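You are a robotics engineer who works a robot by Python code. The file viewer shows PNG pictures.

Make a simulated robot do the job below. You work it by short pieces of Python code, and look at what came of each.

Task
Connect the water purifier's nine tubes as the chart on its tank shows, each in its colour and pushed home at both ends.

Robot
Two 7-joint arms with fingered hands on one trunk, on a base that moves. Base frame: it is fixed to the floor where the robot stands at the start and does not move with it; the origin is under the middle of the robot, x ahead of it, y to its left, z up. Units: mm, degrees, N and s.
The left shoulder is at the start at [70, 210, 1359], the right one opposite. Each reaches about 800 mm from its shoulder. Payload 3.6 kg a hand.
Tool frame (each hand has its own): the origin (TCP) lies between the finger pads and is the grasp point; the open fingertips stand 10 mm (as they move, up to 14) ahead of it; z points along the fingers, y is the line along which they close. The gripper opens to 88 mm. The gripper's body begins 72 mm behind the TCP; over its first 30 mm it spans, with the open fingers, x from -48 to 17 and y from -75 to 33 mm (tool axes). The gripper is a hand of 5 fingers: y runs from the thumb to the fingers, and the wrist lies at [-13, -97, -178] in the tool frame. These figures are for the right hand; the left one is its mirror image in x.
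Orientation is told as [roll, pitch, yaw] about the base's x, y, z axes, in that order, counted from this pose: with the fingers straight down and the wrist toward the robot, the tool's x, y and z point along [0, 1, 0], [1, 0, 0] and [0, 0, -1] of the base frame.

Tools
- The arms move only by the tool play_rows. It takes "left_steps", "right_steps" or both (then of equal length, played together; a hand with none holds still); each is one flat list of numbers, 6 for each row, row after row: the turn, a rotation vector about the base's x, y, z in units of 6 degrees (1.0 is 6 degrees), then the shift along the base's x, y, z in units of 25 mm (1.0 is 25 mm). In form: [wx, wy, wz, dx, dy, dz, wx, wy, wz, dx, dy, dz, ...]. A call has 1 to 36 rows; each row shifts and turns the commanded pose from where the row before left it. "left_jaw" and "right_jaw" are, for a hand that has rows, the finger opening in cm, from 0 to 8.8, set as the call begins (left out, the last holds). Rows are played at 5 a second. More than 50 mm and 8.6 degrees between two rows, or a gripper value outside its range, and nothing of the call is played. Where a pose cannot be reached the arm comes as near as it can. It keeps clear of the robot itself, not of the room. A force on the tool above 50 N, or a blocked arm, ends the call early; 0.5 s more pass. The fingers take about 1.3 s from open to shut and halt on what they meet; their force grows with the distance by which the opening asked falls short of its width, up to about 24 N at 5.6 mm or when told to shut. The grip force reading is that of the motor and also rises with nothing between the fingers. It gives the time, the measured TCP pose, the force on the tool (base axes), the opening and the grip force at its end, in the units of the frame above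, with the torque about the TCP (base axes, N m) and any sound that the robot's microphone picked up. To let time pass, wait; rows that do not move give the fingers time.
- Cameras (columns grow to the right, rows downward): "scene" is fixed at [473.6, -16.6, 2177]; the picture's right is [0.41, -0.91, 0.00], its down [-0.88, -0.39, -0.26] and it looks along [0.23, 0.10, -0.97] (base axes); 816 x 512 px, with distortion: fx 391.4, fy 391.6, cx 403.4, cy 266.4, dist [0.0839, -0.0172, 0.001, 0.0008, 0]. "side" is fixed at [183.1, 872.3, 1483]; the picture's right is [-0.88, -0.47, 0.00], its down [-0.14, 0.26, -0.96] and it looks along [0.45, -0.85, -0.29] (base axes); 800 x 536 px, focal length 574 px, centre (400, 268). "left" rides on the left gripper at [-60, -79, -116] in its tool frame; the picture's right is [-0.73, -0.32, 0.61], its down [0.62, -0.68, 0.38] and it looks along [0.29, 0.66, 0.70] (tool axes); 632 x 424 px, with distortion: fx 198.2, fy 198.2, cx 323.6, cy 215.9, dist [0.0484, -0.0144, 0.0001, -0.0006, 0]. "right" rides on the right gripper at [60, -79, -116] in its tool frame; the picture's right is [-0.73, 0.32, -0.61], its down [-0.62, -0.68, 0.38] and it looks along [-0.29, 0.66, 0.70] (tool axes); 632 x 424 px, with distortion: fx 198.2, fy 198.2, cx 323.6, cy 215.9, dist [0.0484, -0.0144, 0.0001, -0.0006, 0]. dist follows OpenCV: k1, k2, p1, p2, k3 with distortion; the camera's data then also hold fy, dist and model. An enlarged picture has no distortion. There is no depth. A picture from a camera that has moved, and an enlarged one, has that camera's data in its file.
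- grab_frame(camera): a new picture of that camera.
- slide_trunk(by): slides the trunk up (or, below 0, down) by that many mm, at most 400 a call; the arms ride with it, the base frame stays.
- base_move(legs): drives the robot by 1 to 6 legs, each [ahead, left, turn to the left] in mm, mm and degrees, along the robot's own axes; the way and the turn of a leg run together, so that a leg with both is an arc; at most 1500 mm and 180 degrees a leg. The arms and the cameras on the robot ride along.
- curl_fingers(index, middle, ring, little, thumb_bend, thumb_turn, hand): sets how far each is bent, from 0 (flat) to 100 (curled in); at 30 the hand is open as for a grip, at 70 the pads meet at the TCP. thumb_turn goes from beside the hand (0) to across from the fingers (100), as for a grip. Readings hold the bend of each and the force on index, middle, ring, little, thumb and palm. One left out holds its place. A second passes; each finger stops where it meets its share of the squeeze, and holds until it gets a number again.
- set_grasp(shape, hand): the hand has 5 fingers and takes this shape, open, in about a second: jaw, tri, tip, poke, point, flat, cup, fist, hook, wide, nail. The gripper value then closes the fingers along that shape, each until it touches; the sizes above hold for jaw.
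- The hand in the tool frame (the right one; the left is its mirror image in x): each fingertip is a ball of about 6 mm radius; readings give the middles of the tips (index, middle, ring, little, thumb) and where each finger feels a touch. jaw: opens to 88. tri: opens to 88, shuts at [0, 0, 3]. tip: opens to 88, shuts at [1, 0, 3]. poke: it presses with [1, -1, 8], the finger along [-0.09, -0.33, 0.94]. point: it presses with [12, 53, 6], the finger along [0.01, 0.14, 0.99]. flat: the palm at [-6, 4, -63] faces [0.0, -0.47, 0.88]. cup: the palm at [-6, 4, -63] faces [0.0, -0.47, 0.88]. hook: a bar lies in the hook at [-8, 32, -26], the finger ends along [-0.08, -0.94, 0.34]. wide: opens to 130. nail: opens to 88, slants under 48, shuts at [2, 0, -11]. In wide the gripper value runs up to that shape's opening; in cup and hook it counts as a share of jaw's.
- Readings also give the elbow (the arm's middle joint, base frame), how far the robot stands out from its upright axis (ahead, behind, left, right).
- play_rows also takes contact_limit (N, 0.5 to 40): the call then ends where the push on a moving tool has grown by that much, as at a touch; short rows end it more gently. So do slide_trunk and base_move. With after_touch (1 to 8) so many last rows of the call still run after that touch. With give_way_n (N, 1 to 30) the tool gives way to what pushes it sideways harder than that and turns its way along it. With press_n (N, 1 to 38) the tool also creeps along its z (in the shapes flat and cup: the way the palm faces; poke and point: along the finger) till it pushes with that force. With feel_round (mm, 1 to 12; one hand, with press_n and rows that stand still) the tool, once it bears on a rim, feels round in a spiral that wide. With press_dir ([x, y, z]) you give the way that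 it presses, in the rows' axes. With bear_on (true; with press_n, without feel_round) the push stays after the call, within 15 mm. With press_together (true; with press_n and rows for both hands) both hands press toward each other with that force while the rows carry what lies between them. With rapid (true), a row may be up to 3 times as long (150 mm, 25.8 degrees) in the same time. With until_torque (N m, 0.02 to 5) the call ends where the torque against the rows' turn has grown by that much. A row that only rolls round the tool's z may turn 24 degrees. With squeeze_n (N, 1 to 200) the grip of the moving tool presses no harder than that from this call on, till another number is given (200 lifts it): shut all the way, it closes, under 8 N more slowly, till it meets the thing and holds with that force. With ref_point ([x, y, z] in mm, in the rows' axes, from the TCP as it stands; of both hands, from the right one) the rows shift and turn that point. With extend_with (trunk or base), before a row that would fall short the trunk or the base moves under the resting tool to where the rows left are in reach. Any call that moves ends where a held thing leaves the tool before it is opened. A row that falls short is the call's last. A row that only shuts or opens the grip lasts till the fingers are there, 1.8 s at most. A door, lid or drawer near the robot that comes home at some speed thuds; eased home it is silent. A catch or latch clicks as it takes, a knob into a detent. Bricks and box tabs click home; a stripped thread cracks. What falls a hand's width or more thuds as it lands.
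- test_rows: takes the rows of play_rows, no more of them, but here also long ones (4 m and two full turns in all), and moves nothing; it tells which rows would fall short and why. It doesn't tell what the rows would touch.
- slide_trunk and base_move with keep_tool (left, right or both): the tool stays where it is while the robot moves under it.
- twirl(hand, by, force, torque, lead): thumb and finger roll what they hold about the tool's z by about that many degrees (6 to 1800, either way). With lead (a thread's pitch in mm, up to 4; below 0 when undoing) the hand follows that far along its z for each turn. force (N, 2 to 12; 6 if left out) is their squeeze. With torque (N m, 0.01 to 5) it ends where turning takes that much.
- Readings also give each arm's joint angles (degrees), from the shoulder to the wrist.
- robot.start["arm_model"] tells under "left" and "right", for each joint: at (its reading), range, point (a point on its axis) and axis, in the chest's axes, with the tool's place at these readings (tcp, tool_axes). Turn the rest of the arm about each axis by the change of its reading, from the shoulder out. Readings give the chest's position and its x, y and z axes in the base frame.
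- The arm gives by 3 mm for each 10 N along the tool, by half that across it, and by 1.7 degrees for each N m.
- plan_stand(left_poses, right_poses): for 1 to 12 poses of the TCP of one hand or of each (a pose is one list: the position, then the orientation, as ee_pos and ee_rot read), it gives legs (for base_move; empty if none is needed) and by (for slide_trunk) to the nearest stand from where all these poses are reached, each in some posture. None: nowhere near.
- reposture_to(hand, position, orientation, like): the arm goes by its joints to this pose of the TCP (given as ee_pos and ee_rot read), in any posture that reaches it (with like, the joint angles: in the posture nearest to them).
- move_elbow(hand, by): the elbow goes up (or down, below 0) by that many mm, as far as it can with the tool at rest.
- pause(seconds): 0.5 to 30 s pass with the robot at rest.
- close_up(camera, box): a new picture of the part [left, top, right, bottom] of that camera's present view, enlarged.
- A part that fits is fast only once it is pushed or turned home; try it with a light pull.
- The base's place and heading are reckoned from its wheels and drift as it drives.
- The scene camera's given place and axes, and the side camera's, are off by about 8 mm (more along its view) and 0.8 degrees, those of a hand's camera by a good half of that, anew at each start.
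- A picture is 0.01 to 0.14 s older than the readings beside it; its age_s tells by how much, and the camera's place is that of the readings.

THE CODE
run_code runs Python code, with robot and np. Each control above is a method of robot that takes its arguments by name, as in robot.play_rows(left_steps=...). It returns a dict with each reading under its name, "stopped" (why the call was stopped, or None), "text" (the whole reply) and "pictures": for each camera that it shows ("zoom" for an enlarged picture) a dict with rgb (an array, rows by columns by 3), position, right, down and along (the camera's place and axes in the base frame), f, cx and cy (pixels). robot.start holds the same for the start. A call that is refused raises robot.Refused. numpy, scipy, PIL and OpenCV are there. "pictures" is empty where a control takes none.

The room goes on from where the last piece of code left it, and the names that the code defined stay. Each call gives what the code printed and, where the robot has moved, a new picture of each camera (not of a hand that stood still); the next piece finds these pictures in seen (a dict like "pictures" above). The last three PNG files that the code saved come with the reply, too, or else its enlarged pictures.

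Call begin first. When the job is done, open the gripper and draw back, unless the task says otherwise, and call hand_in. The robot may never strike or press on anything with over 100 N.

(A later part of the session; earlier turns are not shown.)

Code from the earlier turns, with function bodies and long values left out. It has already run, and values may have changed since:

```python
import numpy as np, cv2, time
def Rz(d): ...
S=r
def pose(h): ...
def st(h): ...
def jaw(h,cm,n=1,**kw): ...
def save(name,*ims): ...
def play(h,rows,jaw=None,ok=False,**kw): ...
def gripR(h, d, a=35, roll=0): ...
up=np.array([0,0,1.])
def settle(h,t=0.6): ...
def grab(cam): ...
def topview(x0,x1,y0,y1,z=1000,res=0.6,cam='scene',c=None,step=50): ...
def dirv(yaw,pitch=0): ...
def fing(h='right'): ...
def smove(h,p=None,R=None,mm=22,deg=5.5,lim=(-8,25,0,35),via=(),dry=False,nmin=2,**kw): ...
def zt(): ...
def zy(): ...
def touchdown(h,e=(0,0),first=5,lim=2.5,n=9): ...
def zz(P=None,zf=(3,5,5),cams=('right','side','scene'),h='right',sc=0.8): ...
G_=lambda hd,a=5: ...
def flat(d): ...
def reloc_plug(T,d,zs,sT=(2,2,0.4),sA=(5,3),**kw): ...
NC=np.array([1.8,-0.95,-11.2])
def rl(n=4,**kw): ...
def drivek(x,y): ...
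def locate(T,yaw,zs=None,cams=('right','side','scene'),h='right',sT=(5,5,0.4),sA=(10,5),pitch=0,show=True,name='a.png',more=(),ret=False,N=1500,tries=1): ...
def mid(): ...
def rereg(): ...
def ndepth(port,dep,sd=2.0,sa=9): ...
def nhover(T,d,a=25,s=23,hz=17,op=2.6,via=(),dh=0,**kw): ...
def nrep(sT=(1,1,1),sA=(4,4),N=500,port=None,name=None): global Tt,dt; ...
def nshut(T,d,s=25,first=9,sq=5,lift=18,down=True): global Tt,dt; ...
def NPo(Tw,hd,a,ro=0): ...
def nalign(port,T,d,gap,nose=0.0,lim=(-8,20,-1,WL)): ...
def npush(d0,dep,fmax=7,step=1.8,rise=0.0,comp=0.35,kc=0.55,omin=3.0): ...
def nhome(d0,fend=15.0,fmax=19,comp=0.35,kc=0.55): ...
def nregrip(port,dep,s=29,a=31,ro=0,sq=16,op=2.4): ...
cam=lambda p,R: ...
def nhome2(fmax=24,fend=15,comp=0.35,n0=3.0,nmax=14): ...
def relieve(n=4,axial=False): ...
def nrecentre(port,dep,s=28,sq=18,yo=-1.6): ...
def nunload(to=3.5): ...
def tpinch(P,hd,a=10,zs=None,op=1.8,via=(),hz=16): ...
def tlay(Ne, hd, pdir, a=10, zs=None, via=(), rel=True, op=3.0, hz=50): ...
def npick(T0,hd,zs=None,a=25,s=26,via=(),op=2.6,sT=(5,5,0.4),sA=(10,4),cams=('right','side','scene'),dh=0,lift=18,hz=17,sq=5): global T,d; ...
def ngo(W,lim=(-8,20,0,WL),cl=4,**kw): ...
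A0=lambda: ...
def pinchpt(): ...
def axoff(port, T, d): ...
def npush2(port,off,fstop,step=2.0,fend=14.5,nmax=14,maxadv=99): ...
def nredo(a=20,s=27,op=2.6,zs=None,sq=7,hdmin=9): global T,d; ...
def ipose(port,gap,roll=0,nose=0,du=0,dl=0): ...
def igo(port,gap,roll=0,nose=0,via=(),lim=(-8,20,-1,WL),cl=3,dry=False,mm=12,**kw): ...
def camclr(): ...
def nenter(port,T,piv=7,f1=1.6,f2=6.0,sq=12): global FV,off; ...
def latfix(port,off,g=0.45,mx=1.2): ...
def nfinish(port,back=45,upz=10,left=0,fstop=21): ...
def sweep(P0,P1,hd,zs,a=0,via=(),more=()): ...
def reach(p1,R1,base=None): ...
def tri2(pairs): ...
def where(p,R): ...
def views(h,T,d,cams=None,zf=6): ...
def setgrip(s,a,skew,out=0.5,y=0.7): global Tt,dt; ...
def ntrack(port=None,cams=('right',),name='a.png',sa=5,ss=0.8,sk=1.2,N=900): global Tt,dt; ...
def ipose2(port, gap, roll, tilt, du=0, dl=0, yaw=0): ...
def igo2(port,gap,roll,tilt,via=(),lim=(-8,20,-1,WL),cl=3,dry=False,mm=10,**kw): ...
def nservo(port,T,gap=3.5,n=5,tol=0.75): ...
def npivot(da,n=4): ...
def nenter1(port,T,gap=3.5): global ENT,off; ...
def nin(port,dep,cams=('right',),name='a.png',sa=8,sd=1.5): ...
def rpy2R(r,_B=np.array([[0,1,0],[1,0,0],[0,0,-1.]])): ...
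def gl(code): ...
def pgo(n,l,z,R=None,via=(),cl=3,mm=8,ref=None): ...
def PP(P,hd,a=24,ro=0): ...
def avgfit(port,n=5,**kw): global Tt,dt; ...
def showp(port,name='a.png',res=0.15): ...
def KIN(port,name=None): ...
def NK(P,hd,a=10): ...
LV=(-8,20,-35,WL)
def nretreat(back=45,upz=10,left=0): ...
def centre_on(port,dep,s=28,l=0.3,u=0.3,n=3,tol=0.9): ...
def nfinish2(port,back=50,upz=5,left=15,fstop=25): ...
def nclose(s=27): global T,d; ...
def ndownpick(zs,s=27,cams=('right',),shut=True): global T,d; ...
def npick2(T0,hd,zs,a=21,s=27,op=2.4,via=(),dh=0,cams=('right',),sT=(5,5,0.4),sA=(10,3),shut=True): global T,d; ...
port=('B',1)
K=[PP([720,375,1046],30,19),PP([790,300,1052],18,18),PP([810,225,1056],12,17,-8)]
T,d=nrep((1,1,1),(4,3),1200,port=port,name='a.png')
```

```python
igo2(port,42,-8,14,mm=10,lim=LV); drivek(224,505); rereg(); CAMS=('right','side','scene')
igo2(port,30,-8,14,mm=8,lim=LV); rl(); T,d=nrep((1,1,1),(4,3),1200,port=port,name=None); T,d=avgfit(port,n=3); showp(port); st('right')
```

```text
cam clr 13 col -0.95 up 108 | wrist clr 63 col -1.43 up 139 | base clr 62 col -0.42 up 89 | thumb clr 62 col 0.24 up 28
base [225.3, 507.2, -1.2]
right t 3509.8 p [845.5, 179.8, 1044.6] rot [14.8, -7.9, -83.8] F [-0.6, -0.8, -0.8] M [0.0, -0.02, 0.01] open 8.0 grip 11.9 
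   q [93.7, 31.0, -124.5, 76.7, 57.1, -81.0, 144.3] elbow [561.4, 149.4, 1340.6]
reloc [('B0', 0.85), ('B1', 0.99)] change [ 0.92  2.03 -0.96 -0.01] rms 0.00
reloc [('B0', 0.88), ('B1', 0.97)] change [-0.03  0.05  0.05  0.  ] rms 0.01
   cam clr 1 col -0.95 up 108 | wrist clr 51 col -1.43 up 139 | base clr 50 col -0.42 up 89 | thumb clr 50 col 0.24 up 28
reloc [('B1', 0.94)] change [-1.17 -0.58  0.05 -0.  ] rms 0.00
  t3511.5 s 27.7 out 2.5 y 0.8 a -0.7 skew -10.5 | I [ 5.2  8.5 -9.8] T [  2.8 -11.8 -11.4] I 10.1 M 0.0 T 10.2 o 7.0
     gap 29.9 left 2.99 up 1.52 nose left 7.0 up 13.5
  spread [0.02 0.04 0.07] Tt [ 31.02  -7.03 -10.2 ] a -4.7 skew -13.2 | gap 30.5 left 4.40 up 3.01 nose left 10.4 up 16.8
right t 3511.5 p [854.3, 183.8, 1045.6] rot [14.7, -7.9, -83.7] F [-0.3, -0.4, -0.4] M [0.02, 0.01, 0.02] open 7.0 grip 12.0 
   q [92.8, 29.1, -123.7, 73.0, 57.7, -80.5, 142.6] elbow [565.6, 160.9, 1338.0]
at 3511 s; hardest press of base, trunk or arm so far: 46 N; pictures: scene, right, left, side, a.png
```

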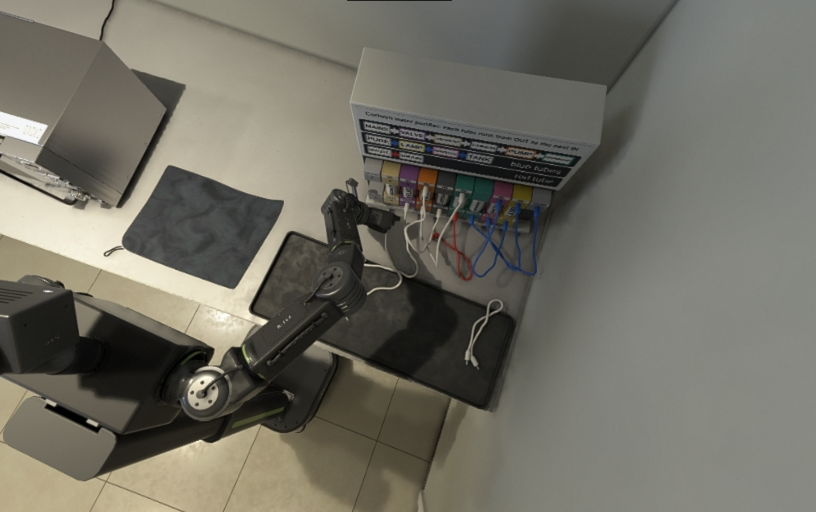

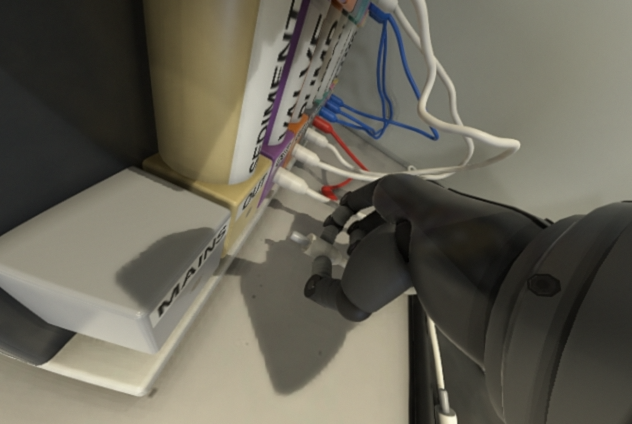

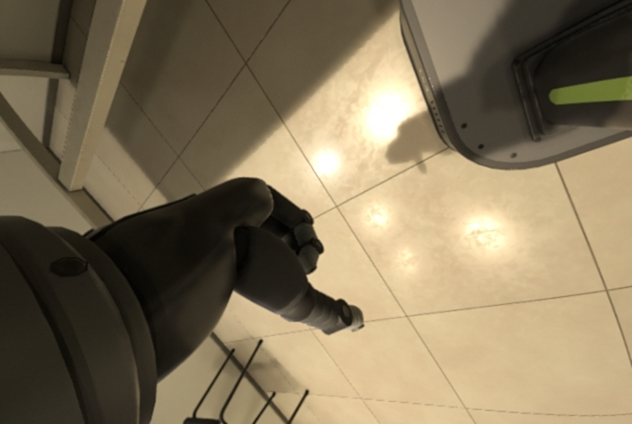

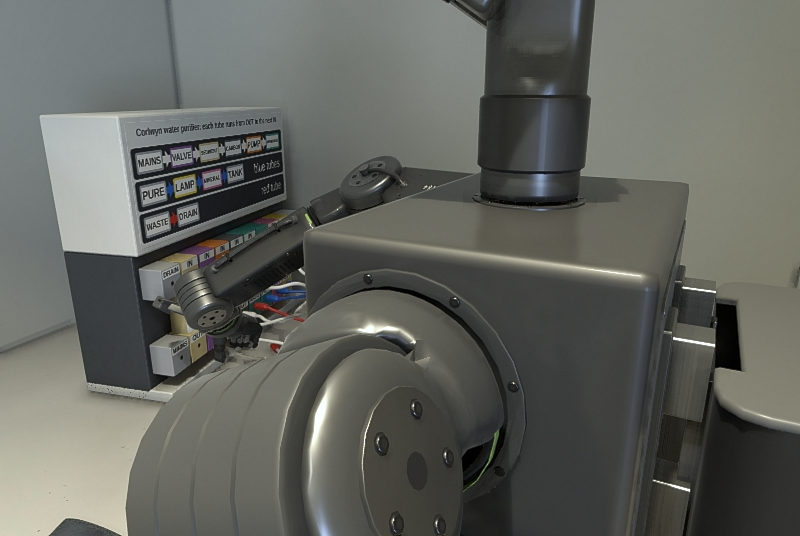

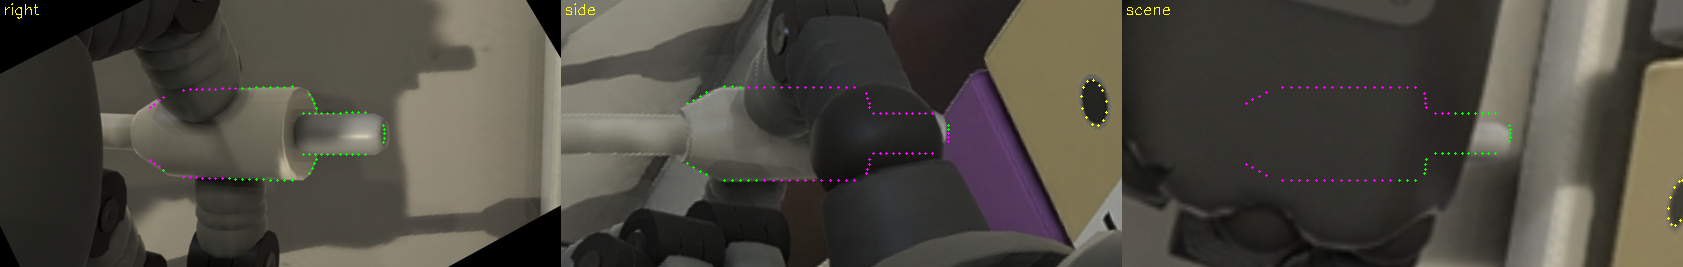

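```python
def setdown(P,hd,a=16,via=(),zs=None,op=2.4):
    zs=zt() if zs is None else zs
    K=list(via)+[PP([*P,zs+45],hd,a),PP([*P,zs+23],hd,a)]
    smove('right',*K[-1],via=K[:-1],mm=12,contact_limit=3,lim=LV); settle('right',0.5)
    touchdown('right',(0,0),first=6,lim=2.0,n=10); O=pinchpt(); print('  pinch',O,O[2]-zs)
    jaw('right',1.7,2); jaw('right',op,2); p,R=pose('right'); smove('right',p+[0,0,30],mm=10,contact_limit=3,ok=True,lim=LV); settle('right',0.5); return O
O=setdown([818,222],14,17)
T,d=locate([*(O+dirv(20)*27)[:2],zt()+7],20,zt(),cams=('right',),sT=(6,6,0.4),sA=(12,3),name='a.png',N=4000)
save('b.png',*zz([820,222,1000],zf=(3,5),cams=('right','scene'),sc=0.95))
```

```text
>> stopped in row 9 (right hand): the force on the tool changed by as much as was asked; the commanded pose now lies on the row's line, as far along as the tool got
  pinch [819.43 222.45 998.36] 9.56297954016884
fit T [855.45 237.01 995.81] d [ 0.82  0.57 -0.  ] yaw 34.9 pitch -0.0 ['right 14/25/77']
at 3523 s; hardest press of base, trunk or arm so far: 46 N; pictures: scene, right, side, a.png, b.png
```

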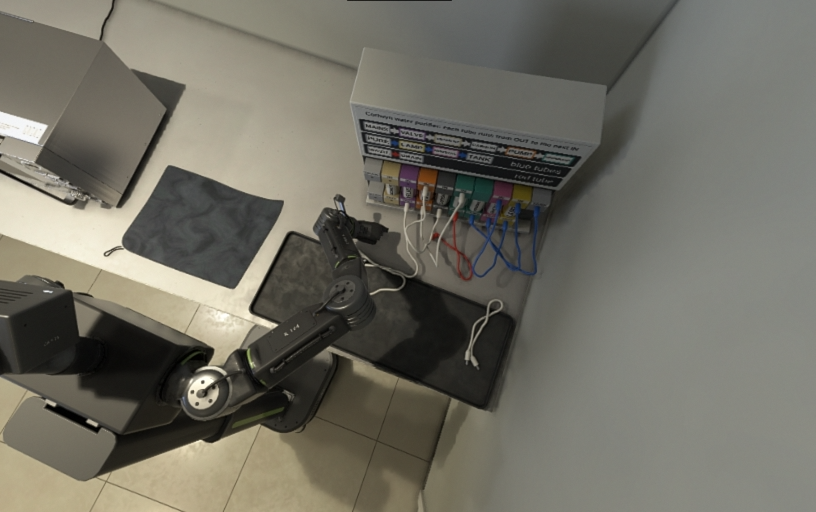

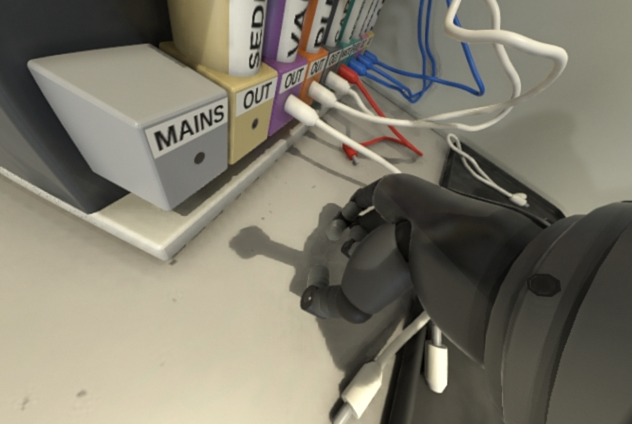

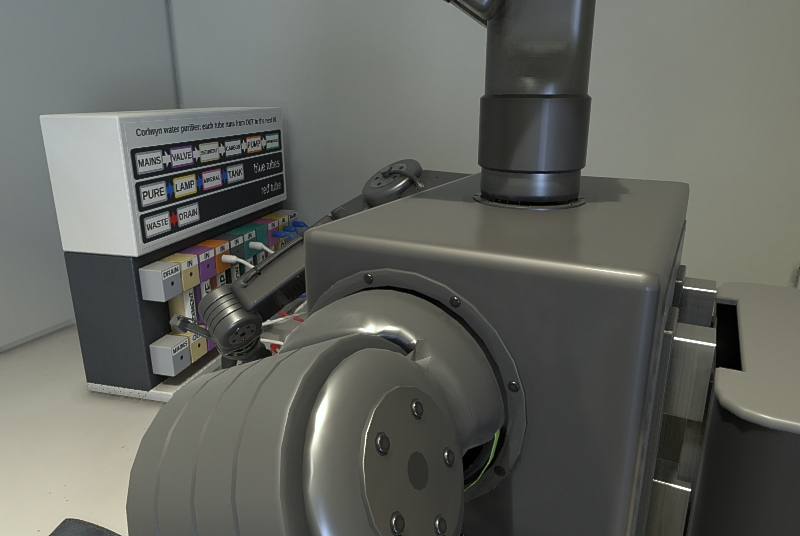

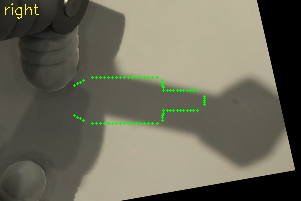

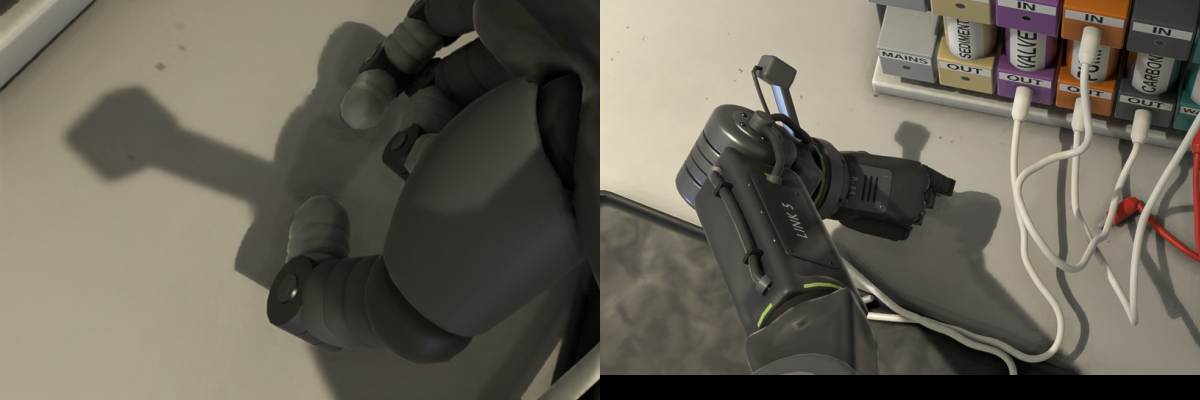

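```python
smove('right',[830,240,1100],G_(50,15),mm=18,contact_limit=4,lim=LV,via=[([825,225,1070],G_(25,16))]); settle('right',0.5)
g=grab('right'); save('b.png',topview(650,880,130,380,z=1000,res=0.4,cam='right',c=g,step=25),topview(450,880,30,380,z=1000,res=0.75,step=50))
```

```text
at 3528 s; hardest press of base, trunk or arm so far: 46 N; pictures: scene, right, side, b.png
```

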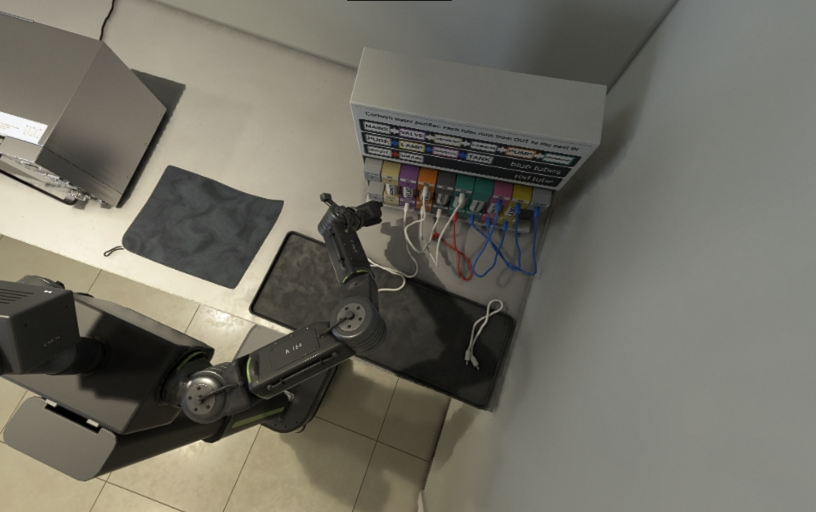

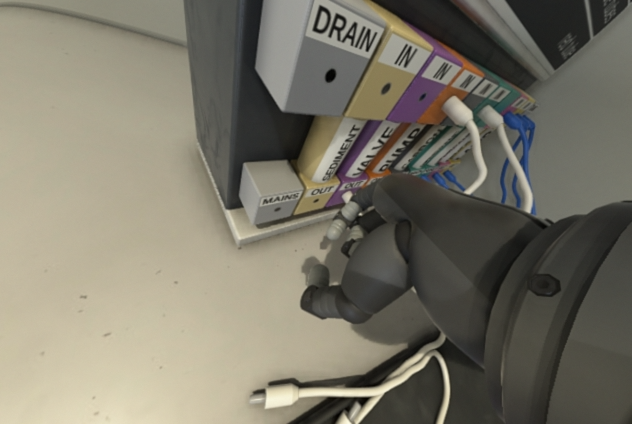

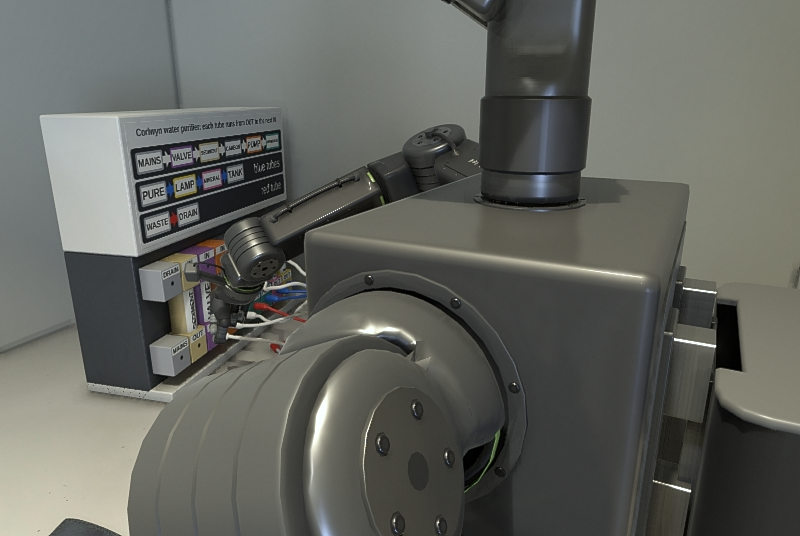

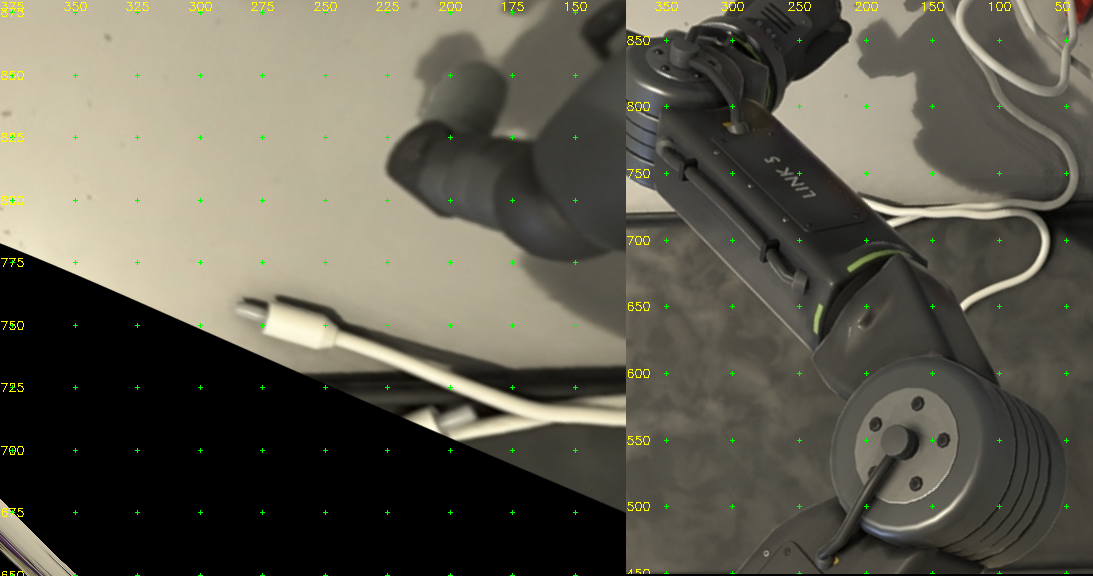

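```python
smove('right',[700,-60,1190],G_(60,10),mm=22,contact_limit=4,lim=LV,via=[([740,200,1170],G_(55,12))]); settle('right',0.5); rl(srch=9)
save('a.png',topview(450,920,-20,420,z=1000,res=0.55,step=50))
```

```text
reloc [('B1', 0.98)] change [ 0.69 -0.55  0.3   0.  ] rms 0.00
at 3545 s; hardest press of base, trunk or arm so far: 46 N; pictures: scene, right, side, a.png
```

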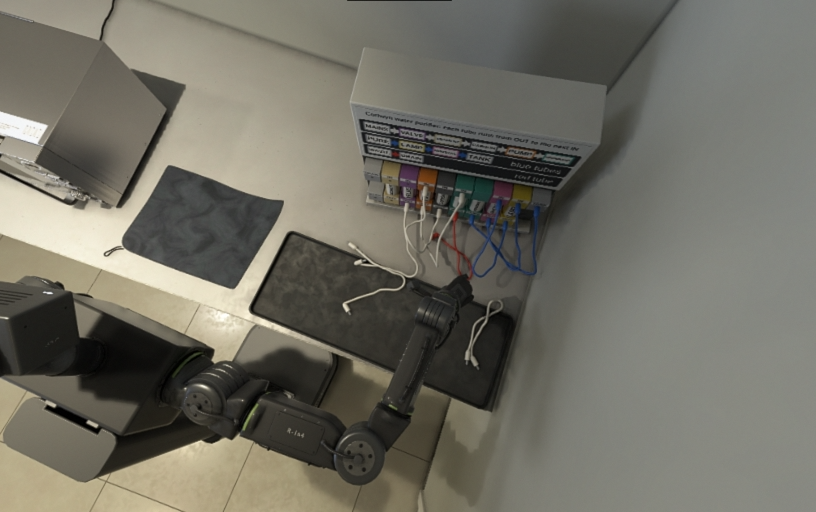

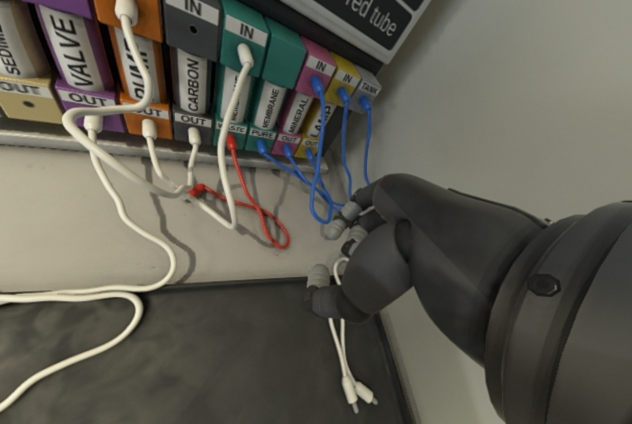

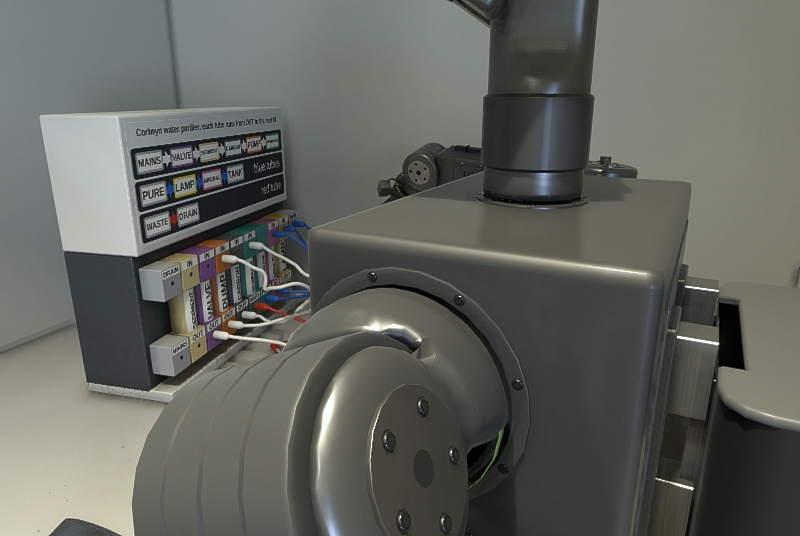

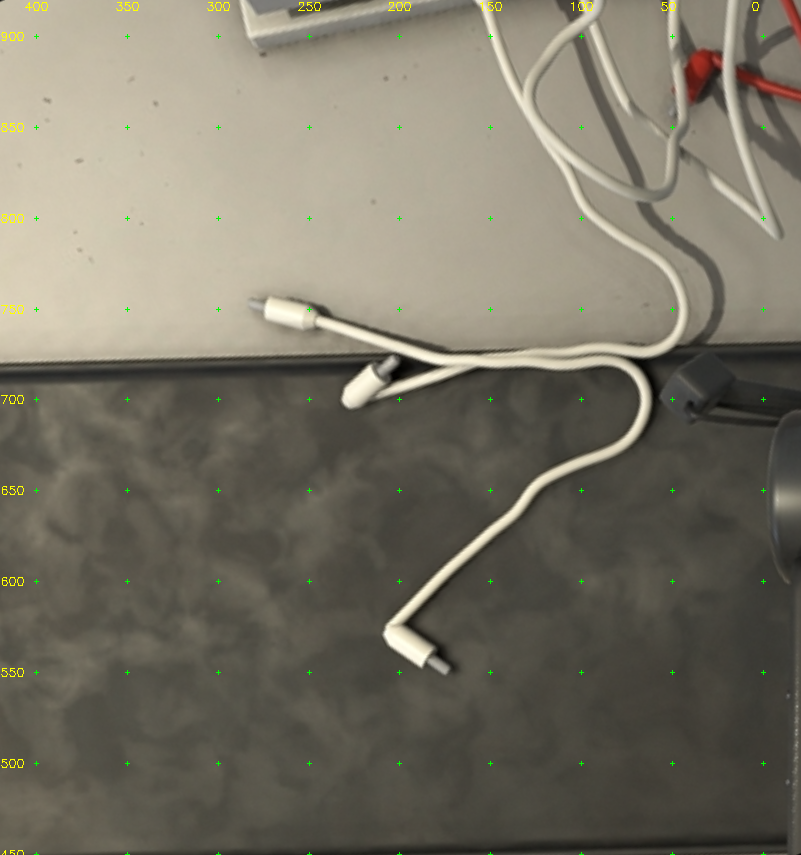

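```python
tpinch([632,141],130,a=8,zs=zy(),op=1.6,via=[([650,80,1110],G_(105,8))])
play('right',[[0,0,0,0,0,7/25]]*3+[[0]*6]*2); fing()
K=[NK([630,185,1026],100,8),NK([650,235,1022],72,8)]
smove('right',*K[-1],via=K[:-1],mm=12,deg=4,contact_limit=4); settle('right',0.5); fing()
save('a.png',topview(450,920,-20,420,z=1000,res=0.7,step=50))
```

```text
>> stopped in row 9 (right hand): the force on the tool changed by as much as was asked; the commanded pose now lies on the row's line, as far along as the tool got
  NC [0.83 2.76 0.35]
  tips [[2.9, 5.1, -9.4], [-6.7, -1.5, -48.8], [1.5, -8.6, -11.0]] touch [[3.7, 5.7, -4.5], [-1.5, -4.4, -4.0]] f [0.7, 0.0, 0.0, 0.0, 2.3, 0.1] open 0.1 grip 5.4 t 3561.7
  tips [[2.9, 5.1, -9.4], [-7.4, -3.4, -45.1], [1.5, -8.6, -11.0]] touch [] f [0.1, 0.0, 0.0, 0.0, 0.0, 0.0] open 0.0 grip 3.3 t 3562.8
  tips [[2.9, 5.1, -9.4], [-7.4, -3.4, -45.1], [1.5, -8.6, -11.0]] touch [] f [0.1, 0.0, 0.1, 0.0, 0.0, 0.0] open 0.0 grip 2.9 t 3568.8
at 3569 s; hardest press of base, trunk or arm so far: 46 N; pictures: scene, right, side, a.png
```

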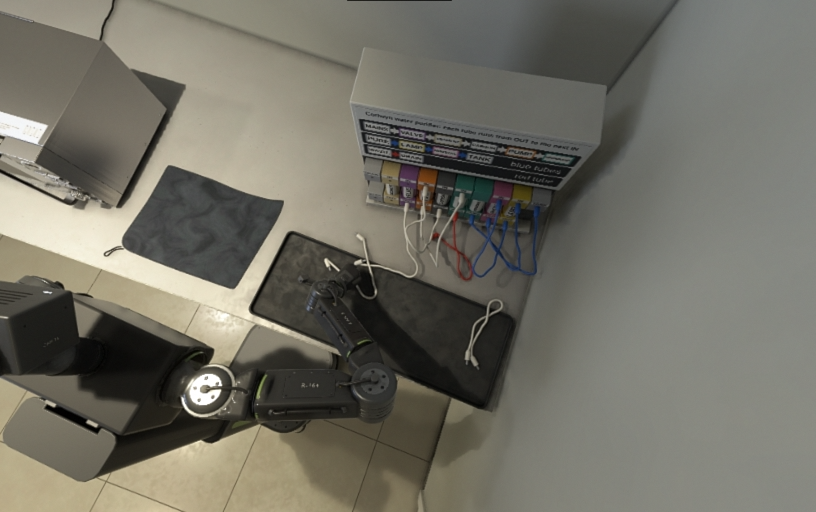

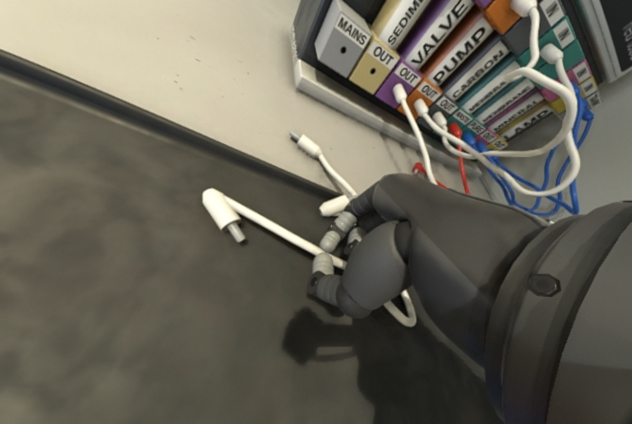

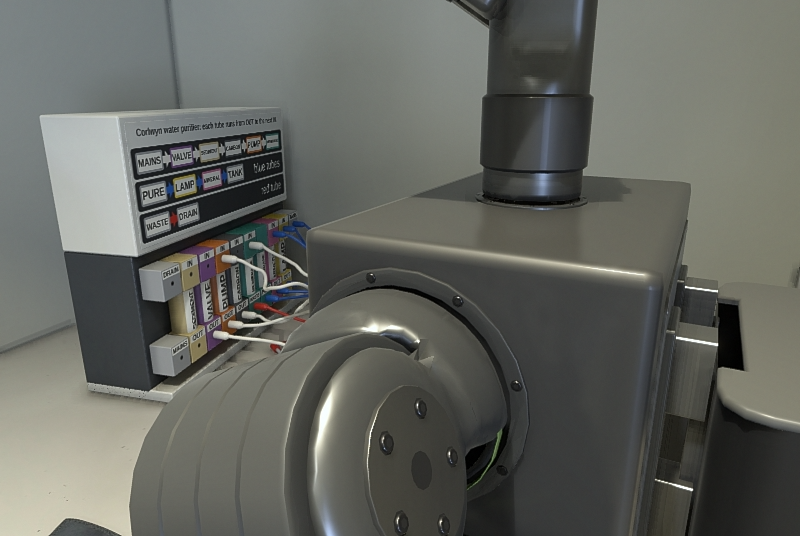

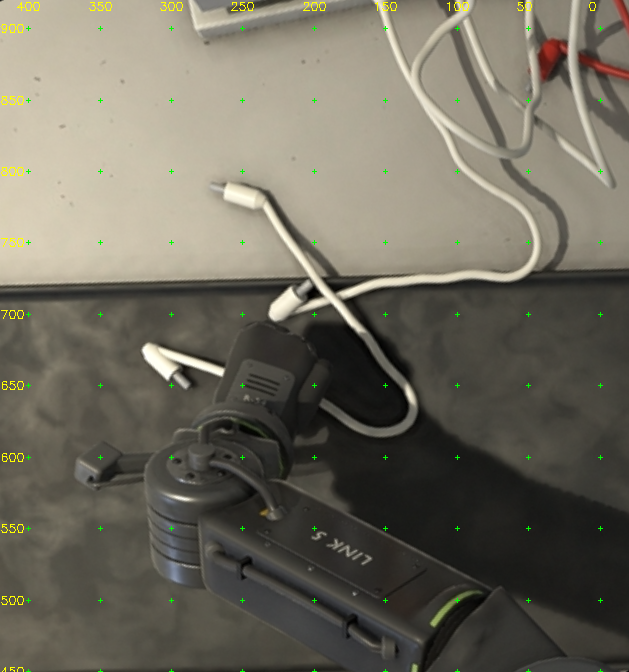

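```python
K=[NK([662,235,1016],68,8),NK([662,235,1004],68,8)]
smove('right',*K[-1],via=K[:-1],mm=8,contact_limit=3,ok=True); jaw('right',1.6,2); jaw('right',3.0,3); p,R=pose('right')
smove('right',[815,230,1070],G_(60,18),via=[(p+[0,0,55],R)],mm=16,contact_limit=3,lim=LV); settle('right',0.5)
T,d=locate([800,272,zt()+7],70,zt(),cams=('right',),sT=(9,9,0.4),sA=(12,4),name='a.png',N=5000)
g=grab('right'); save('b.png',topview(650,880,130,380,z=998,res=0.45,cam='right',c=g,step=25))
```

```text
fit T [794.69 273.57 997.81] d [0.29 0.96 0.05] yaw 73.1 pitch 2.9 ['right 75/76/77']
at 3582 s; hardest press of base, trunk or arm so far: 46 N; pictures: scene, right, side, a.png, b.png
```

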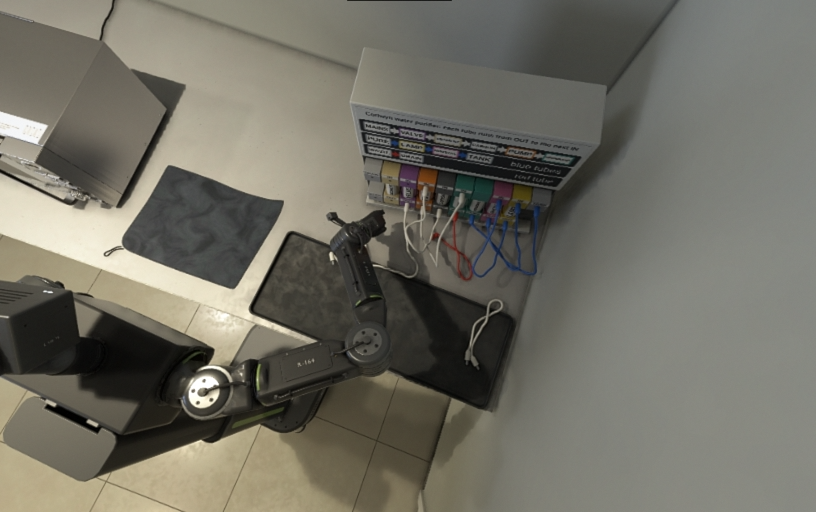

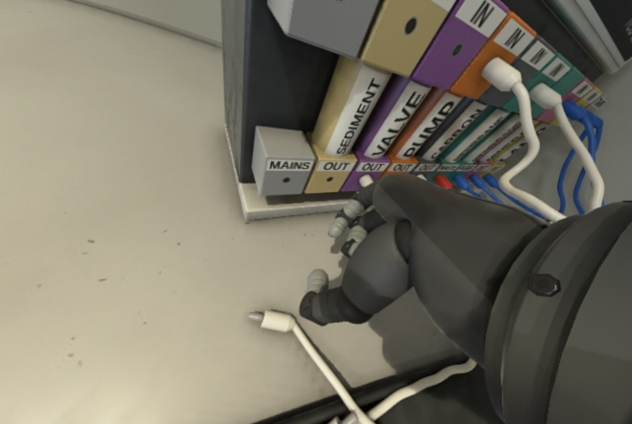

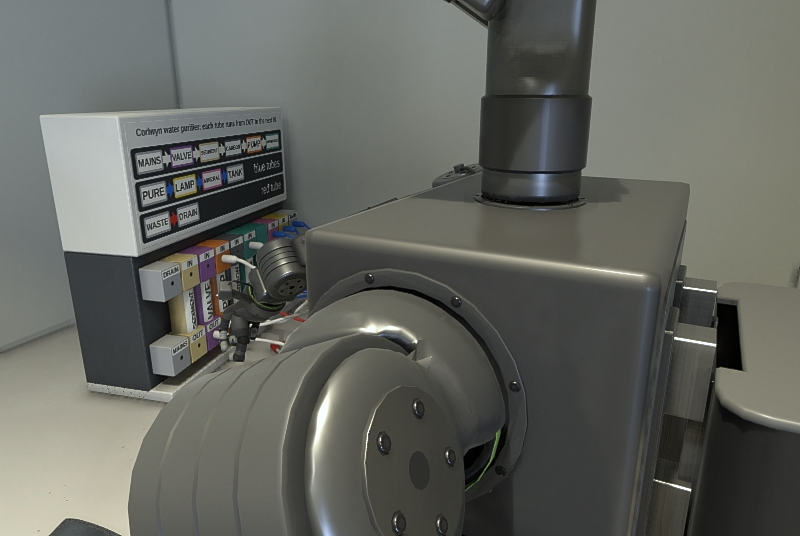

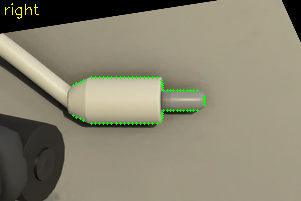

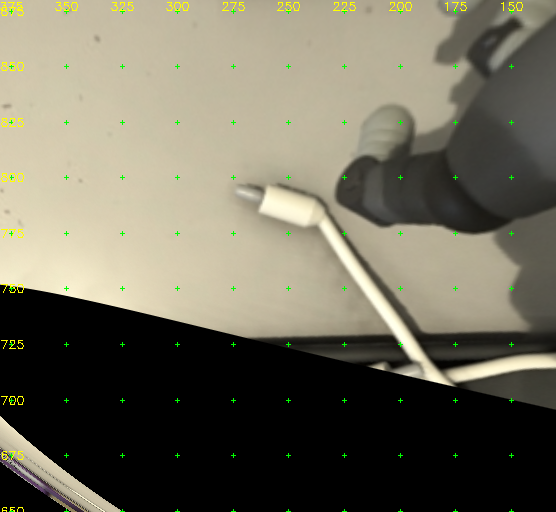

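```python
CAMS=('right','scene'); npick2(T,73,zt(),a=21,s=27.5,sT=(3,3,0.4),sA=(6,3))
```

```text
fit T [795.99 273.96 995.77] d [ 0.31  0.95 -0.02] yaw 71.8 pitch -1.2 ['right 59/60/77']
fit T [796.21 273.44 995.85] d [ 0.31  0.95 -0.02] yaw 72.0 pitch -0.9 ['right 50/54/77']
  >> stopped in row 10 (right hand): the force on the tool changed by as much as was asked; the commanded pose now lies on the row's line, as far along as the tool got
NC [-0.4   0.89  0.82] [0.0, 0.0, 0.0, 0.0, 0.1, 0.1] []
fit T [794.92 273.55 995.99] d [ 0.3   0.95 -0.  ] yaw 72.3 pitch -0.2 ['right 59/60/77']
s 26.48004230063424 side 0.43739446441775914
  NC-C [0.58 0.37 1.04] touch [] [0.0, 0.0, 0.0, 0.0, 0.1, 0.1]
  tips [[2.8, 7.8, -11.2], [-6.3, -1.6, -49.0], [2.1, -13.6, -12.1]] touch [[3.5, 4.6, -11.6], [0.8, -9.1, -11.5]] f [7.4, 0.0, 0.0, 0.0, 8.9, 0.0] open 8.9 grip 7.6 t 3593.1
  t3593.1 s 25.7 out 3.0 y 3.4 a 14.0 skew -5.8 | I [  2.8   7.8 -11.2] T [  2.1 -13.6 -12.1] I 7.4 M 0.0 T 8.9 o 8.9
  tips [[4.0, 7.8, -10.7], [-6.3, -1.6, -49.0], [2.1, -13.6, -12.1]] touch [[4.0, 4.9, -10.5], [2.2, -9.4, -10.6]] f [10.9, 0.1, 0.0, 0.0, 13.3, 0.0] open 7.9 grip 11.8 t 3593.8
  tips [[4.0, 7.8, -10.7], [-6.3, -1.6, -49.0], [0.6, -12.2, -11.6]] touch [[4.3, 5.6, -11.4], [2.1, -9.3, -12.3]] f [10.8, 0.1, 0.1, 0.1, 10.8, 0.0] open 7.6 grip 11.9 t 3594.9
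  t3594.9 s 25.7 out 0.9 y -0.9 a 16.0 skew -6.7 | I [  4.    7.8 -10.7] T [  0.6 -12.2 -11.6] I 10.8 M 0.1 T 10.8 o 7.6
at 3595 s; hardest press of base, trunk or arm so far: 46 N; pictures: scene, right, side, b.png, a.png
```

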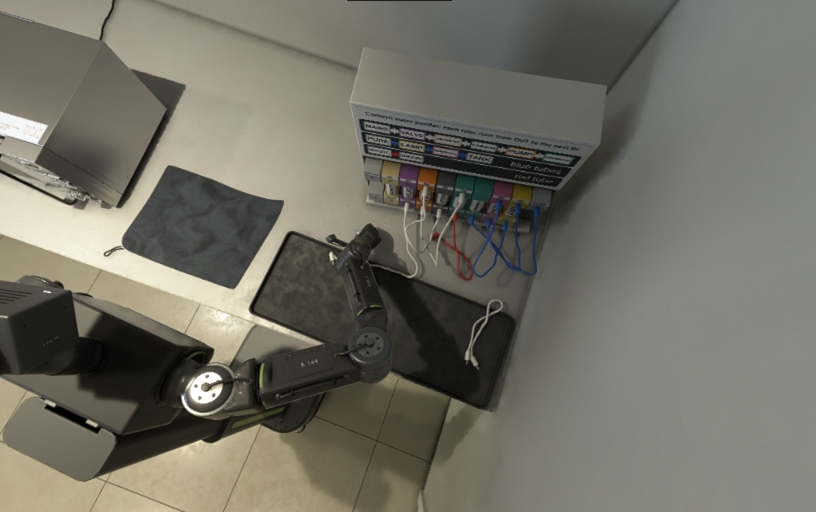

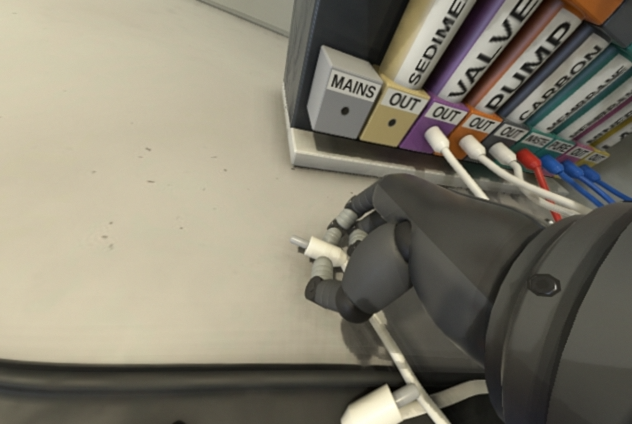

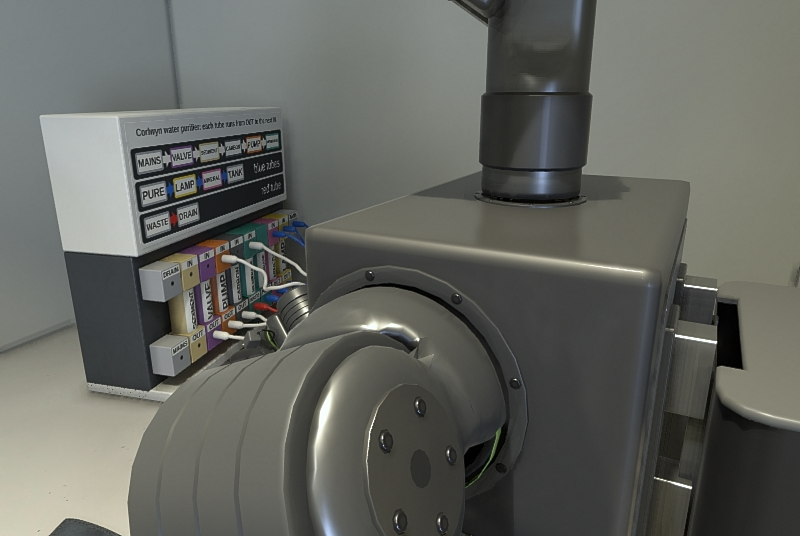

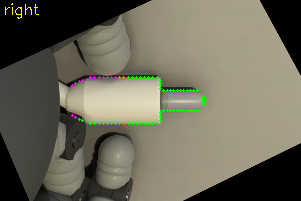

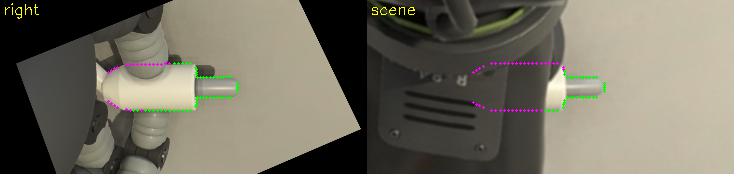

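```python
CAMS=('right','side','scene')
igo2(port,32,-6,19,via=[PP([805,228,1040],45,20),PP([830,205,1056],18,19,-3)],lim=LV,mm=12); rl(); fing()
T,d=nrep((1,1,1),(6,4),2000,port=port,name=None); T,d=avgfit(port,n=3); showp(port); st('right')
```

```text
cam clr 10 col -0.85 up 117 | wrist clr 63 col -1.33 up 141 | base clr 57 col -0.35 up 91 | thumb clr 52 col 0.29 up 31
reloc [('B0', 0.9), ('B1', 0.98)] change [ 0.26  0.52  0.54 -0.01] rms 0.01
  tips [[2.8, 7.9, -9.9], [-6.3, -1.6, -49.0], [2.0, -12.9, -12.2]] touch [[2.6, 4.6, -10.5], [2.8, -8.9, -12.1]] f [10.8, 0.1, 0.0, 0.0, 10.8, 0.0] open 7.4 grip 12.5 t 3600.8
  t3600.8 s 26.7 out -0.2 y 1.4 a 20.0 skew -3.0 | I [ 2.8  7.9 -9.9] T [  2.  -12.9 -12.2] I 10.8 M 0.1 T 10.8 o 7.4
     gap 30.9 left -2.83 up -0.67 nose left -3.8 up -0.6
  spread [0.01 0.01 0.01] Tt [27.72 -2.55 -1.84] a 19.8 skew -3.2 | gap 30.7 left -2.83 up -0.70 nose left -3.5 up -0.5
right t 3600.8 p [857.8, 183.0, 1048.6] rot [19.7, -6.2, -84.8] F [-0.9, 0.7, -0.2] M [0.0, 0.01, -0.02] open 7.4 grip 12.5 
   q [89.8, 33.1, -117.2, 76.4, 50.8, -81.4, 145.8] elbow [557.1, 141.5, 1327.9]
at 3601 s; hardest press of base, trunk or arm so far: 46 N; pictures: scene, right, side, a.png
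```

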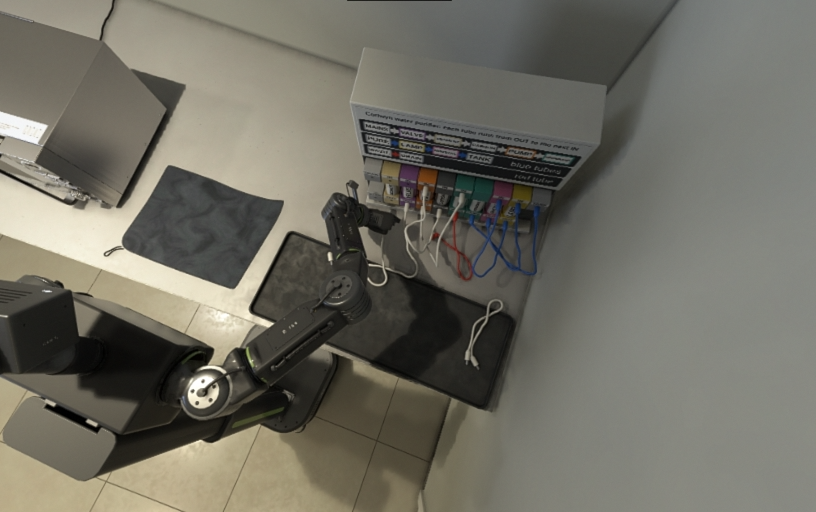

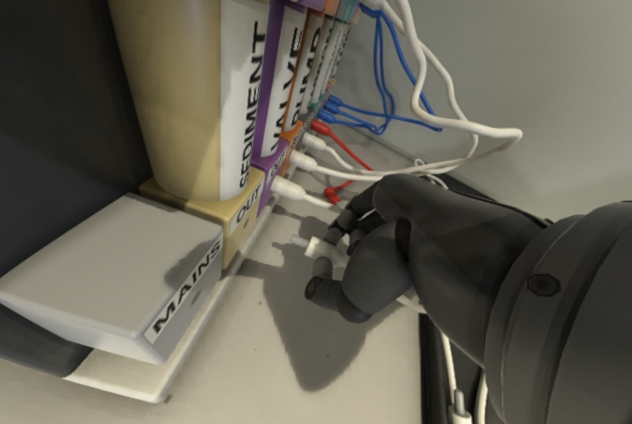

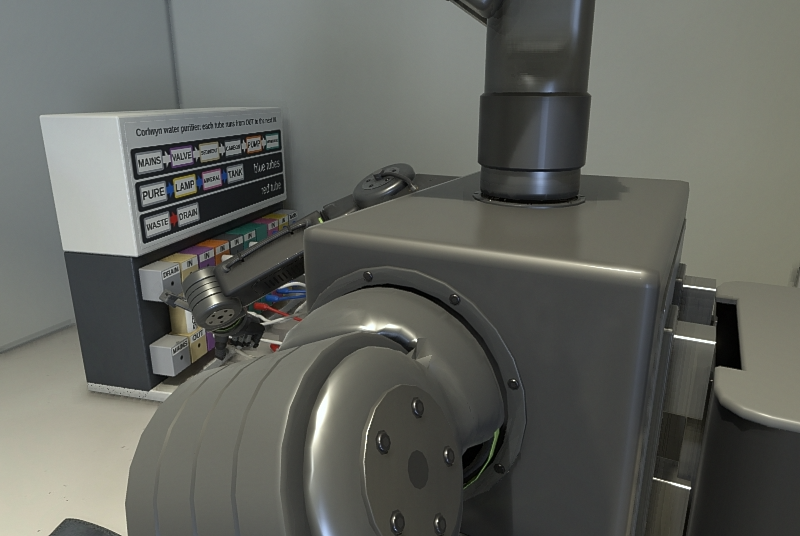

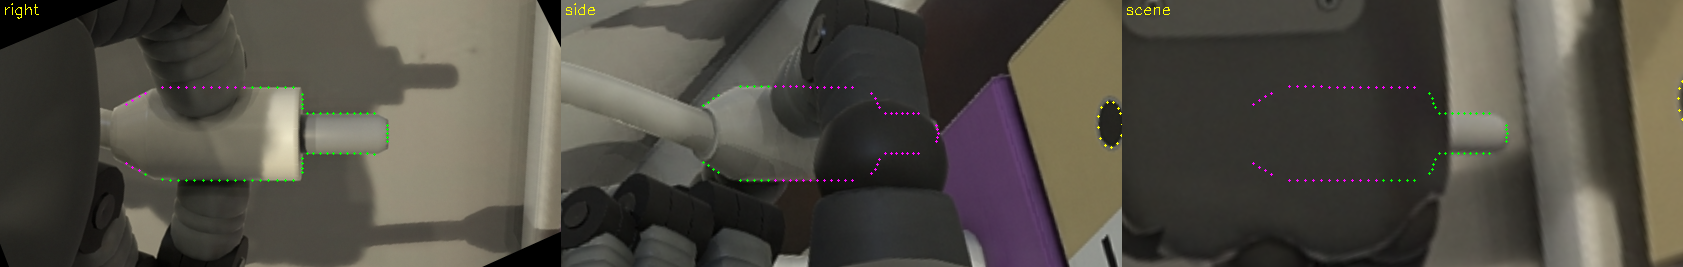

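```python
igo2(port,8,-9,22,mm=7,lim=LV)
def VIS(port,name=None): return nrep((0.5,0.5,0.5),(2,2),500,port=port,name=name)
TRACK=VIS; T,d=VIS(port); T,d=nservo(port,T,3.2,tol=0.7); showp(port,'b.png'); TRACK=KIN
nenter1(port,T,3.2); fing(); T,d=nin(port,4,cams=('right','side'),sa=4)
```

```text
cam clr -1 col -1.06 up 112 | wrist clr 54 col -1.44 up 131 | base clr 43 col -0.42 up 84 | thumb clr 33 col 0.23 up 28
  t3603.1 s 26.6 out 0.3 y 0.4 a 22.2 skew -2.2 | I [ 2.8  7.9 -9.9] T [  2.  -12.9 -12.2] I 10.8 M 0.0 T 10.8 o 7.4
     gap 8.8 left 0.38 up -1.52 nose left -1.3 up 0.0
  t3604.2 s 25.8 out -0.8 y 1.1 a 21.0 skew -2.5 | I [ 2.8  7.9 -9.9] T [  2.  -12.9 -12.2] I 10.8 M 0.0 T 10.9 o 7.4
     gap 4.2 left 0.04 up -0.33 nose left -0.8 up 1.2
  kin gap 4.2 left 0.04 up -0.33 I 10.8 M 0.0 T 10.9 o 7.4
  off [ 0.94 -0.81] cur [ 1.3  -1.36] cam -5.8
  dep -1.3 (l1.1 u1.1) [ 0.02 -0.24  0.25] I 10.8 M 0.1 T 10.9 o 7.4 cam -8.7
  dep 1.5 (l0.6 u0.6) [-1.32  0.39 -0.43] I 10.7 M 0.0 T 11.3 o 7.4 cam -11.5
  dep 2.3 (l-0.4 u-1.1) [-2.33  0.23 -0.37] I 10.7 M 0.1 T 11.2 o 7.4 cam -12.7
  dep 2.2 (l-0.1 u-0.8) [-3.11 -0.09  0.03] I 10.9 M 0.1 T 11.1 o 7.4 cam -12.6
  tips [[2.2, 8.2, -10.6], [-6.3, -1.6, -49.0], [2.0, -12.9, -12.2]] touch [[3.2, 5.5, -10.6], [2.2, -8.7, -11.4]] f [10.9, 0.1, 0.0, 0.0, 11.2, 0.1] open 7.4 grip 11.9 t 3608.7
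  depth 5.4 nose left 1.6 up 3.7 | pinch n -23.6 l 0.8 u -1.4 | off [1.25 1.04] [-3.35  0.34 -0.46]
at 3609 s; hardest press of base, trunk or arm so far: 46 N; pictures: scene, right, side, b.png, a.png
```

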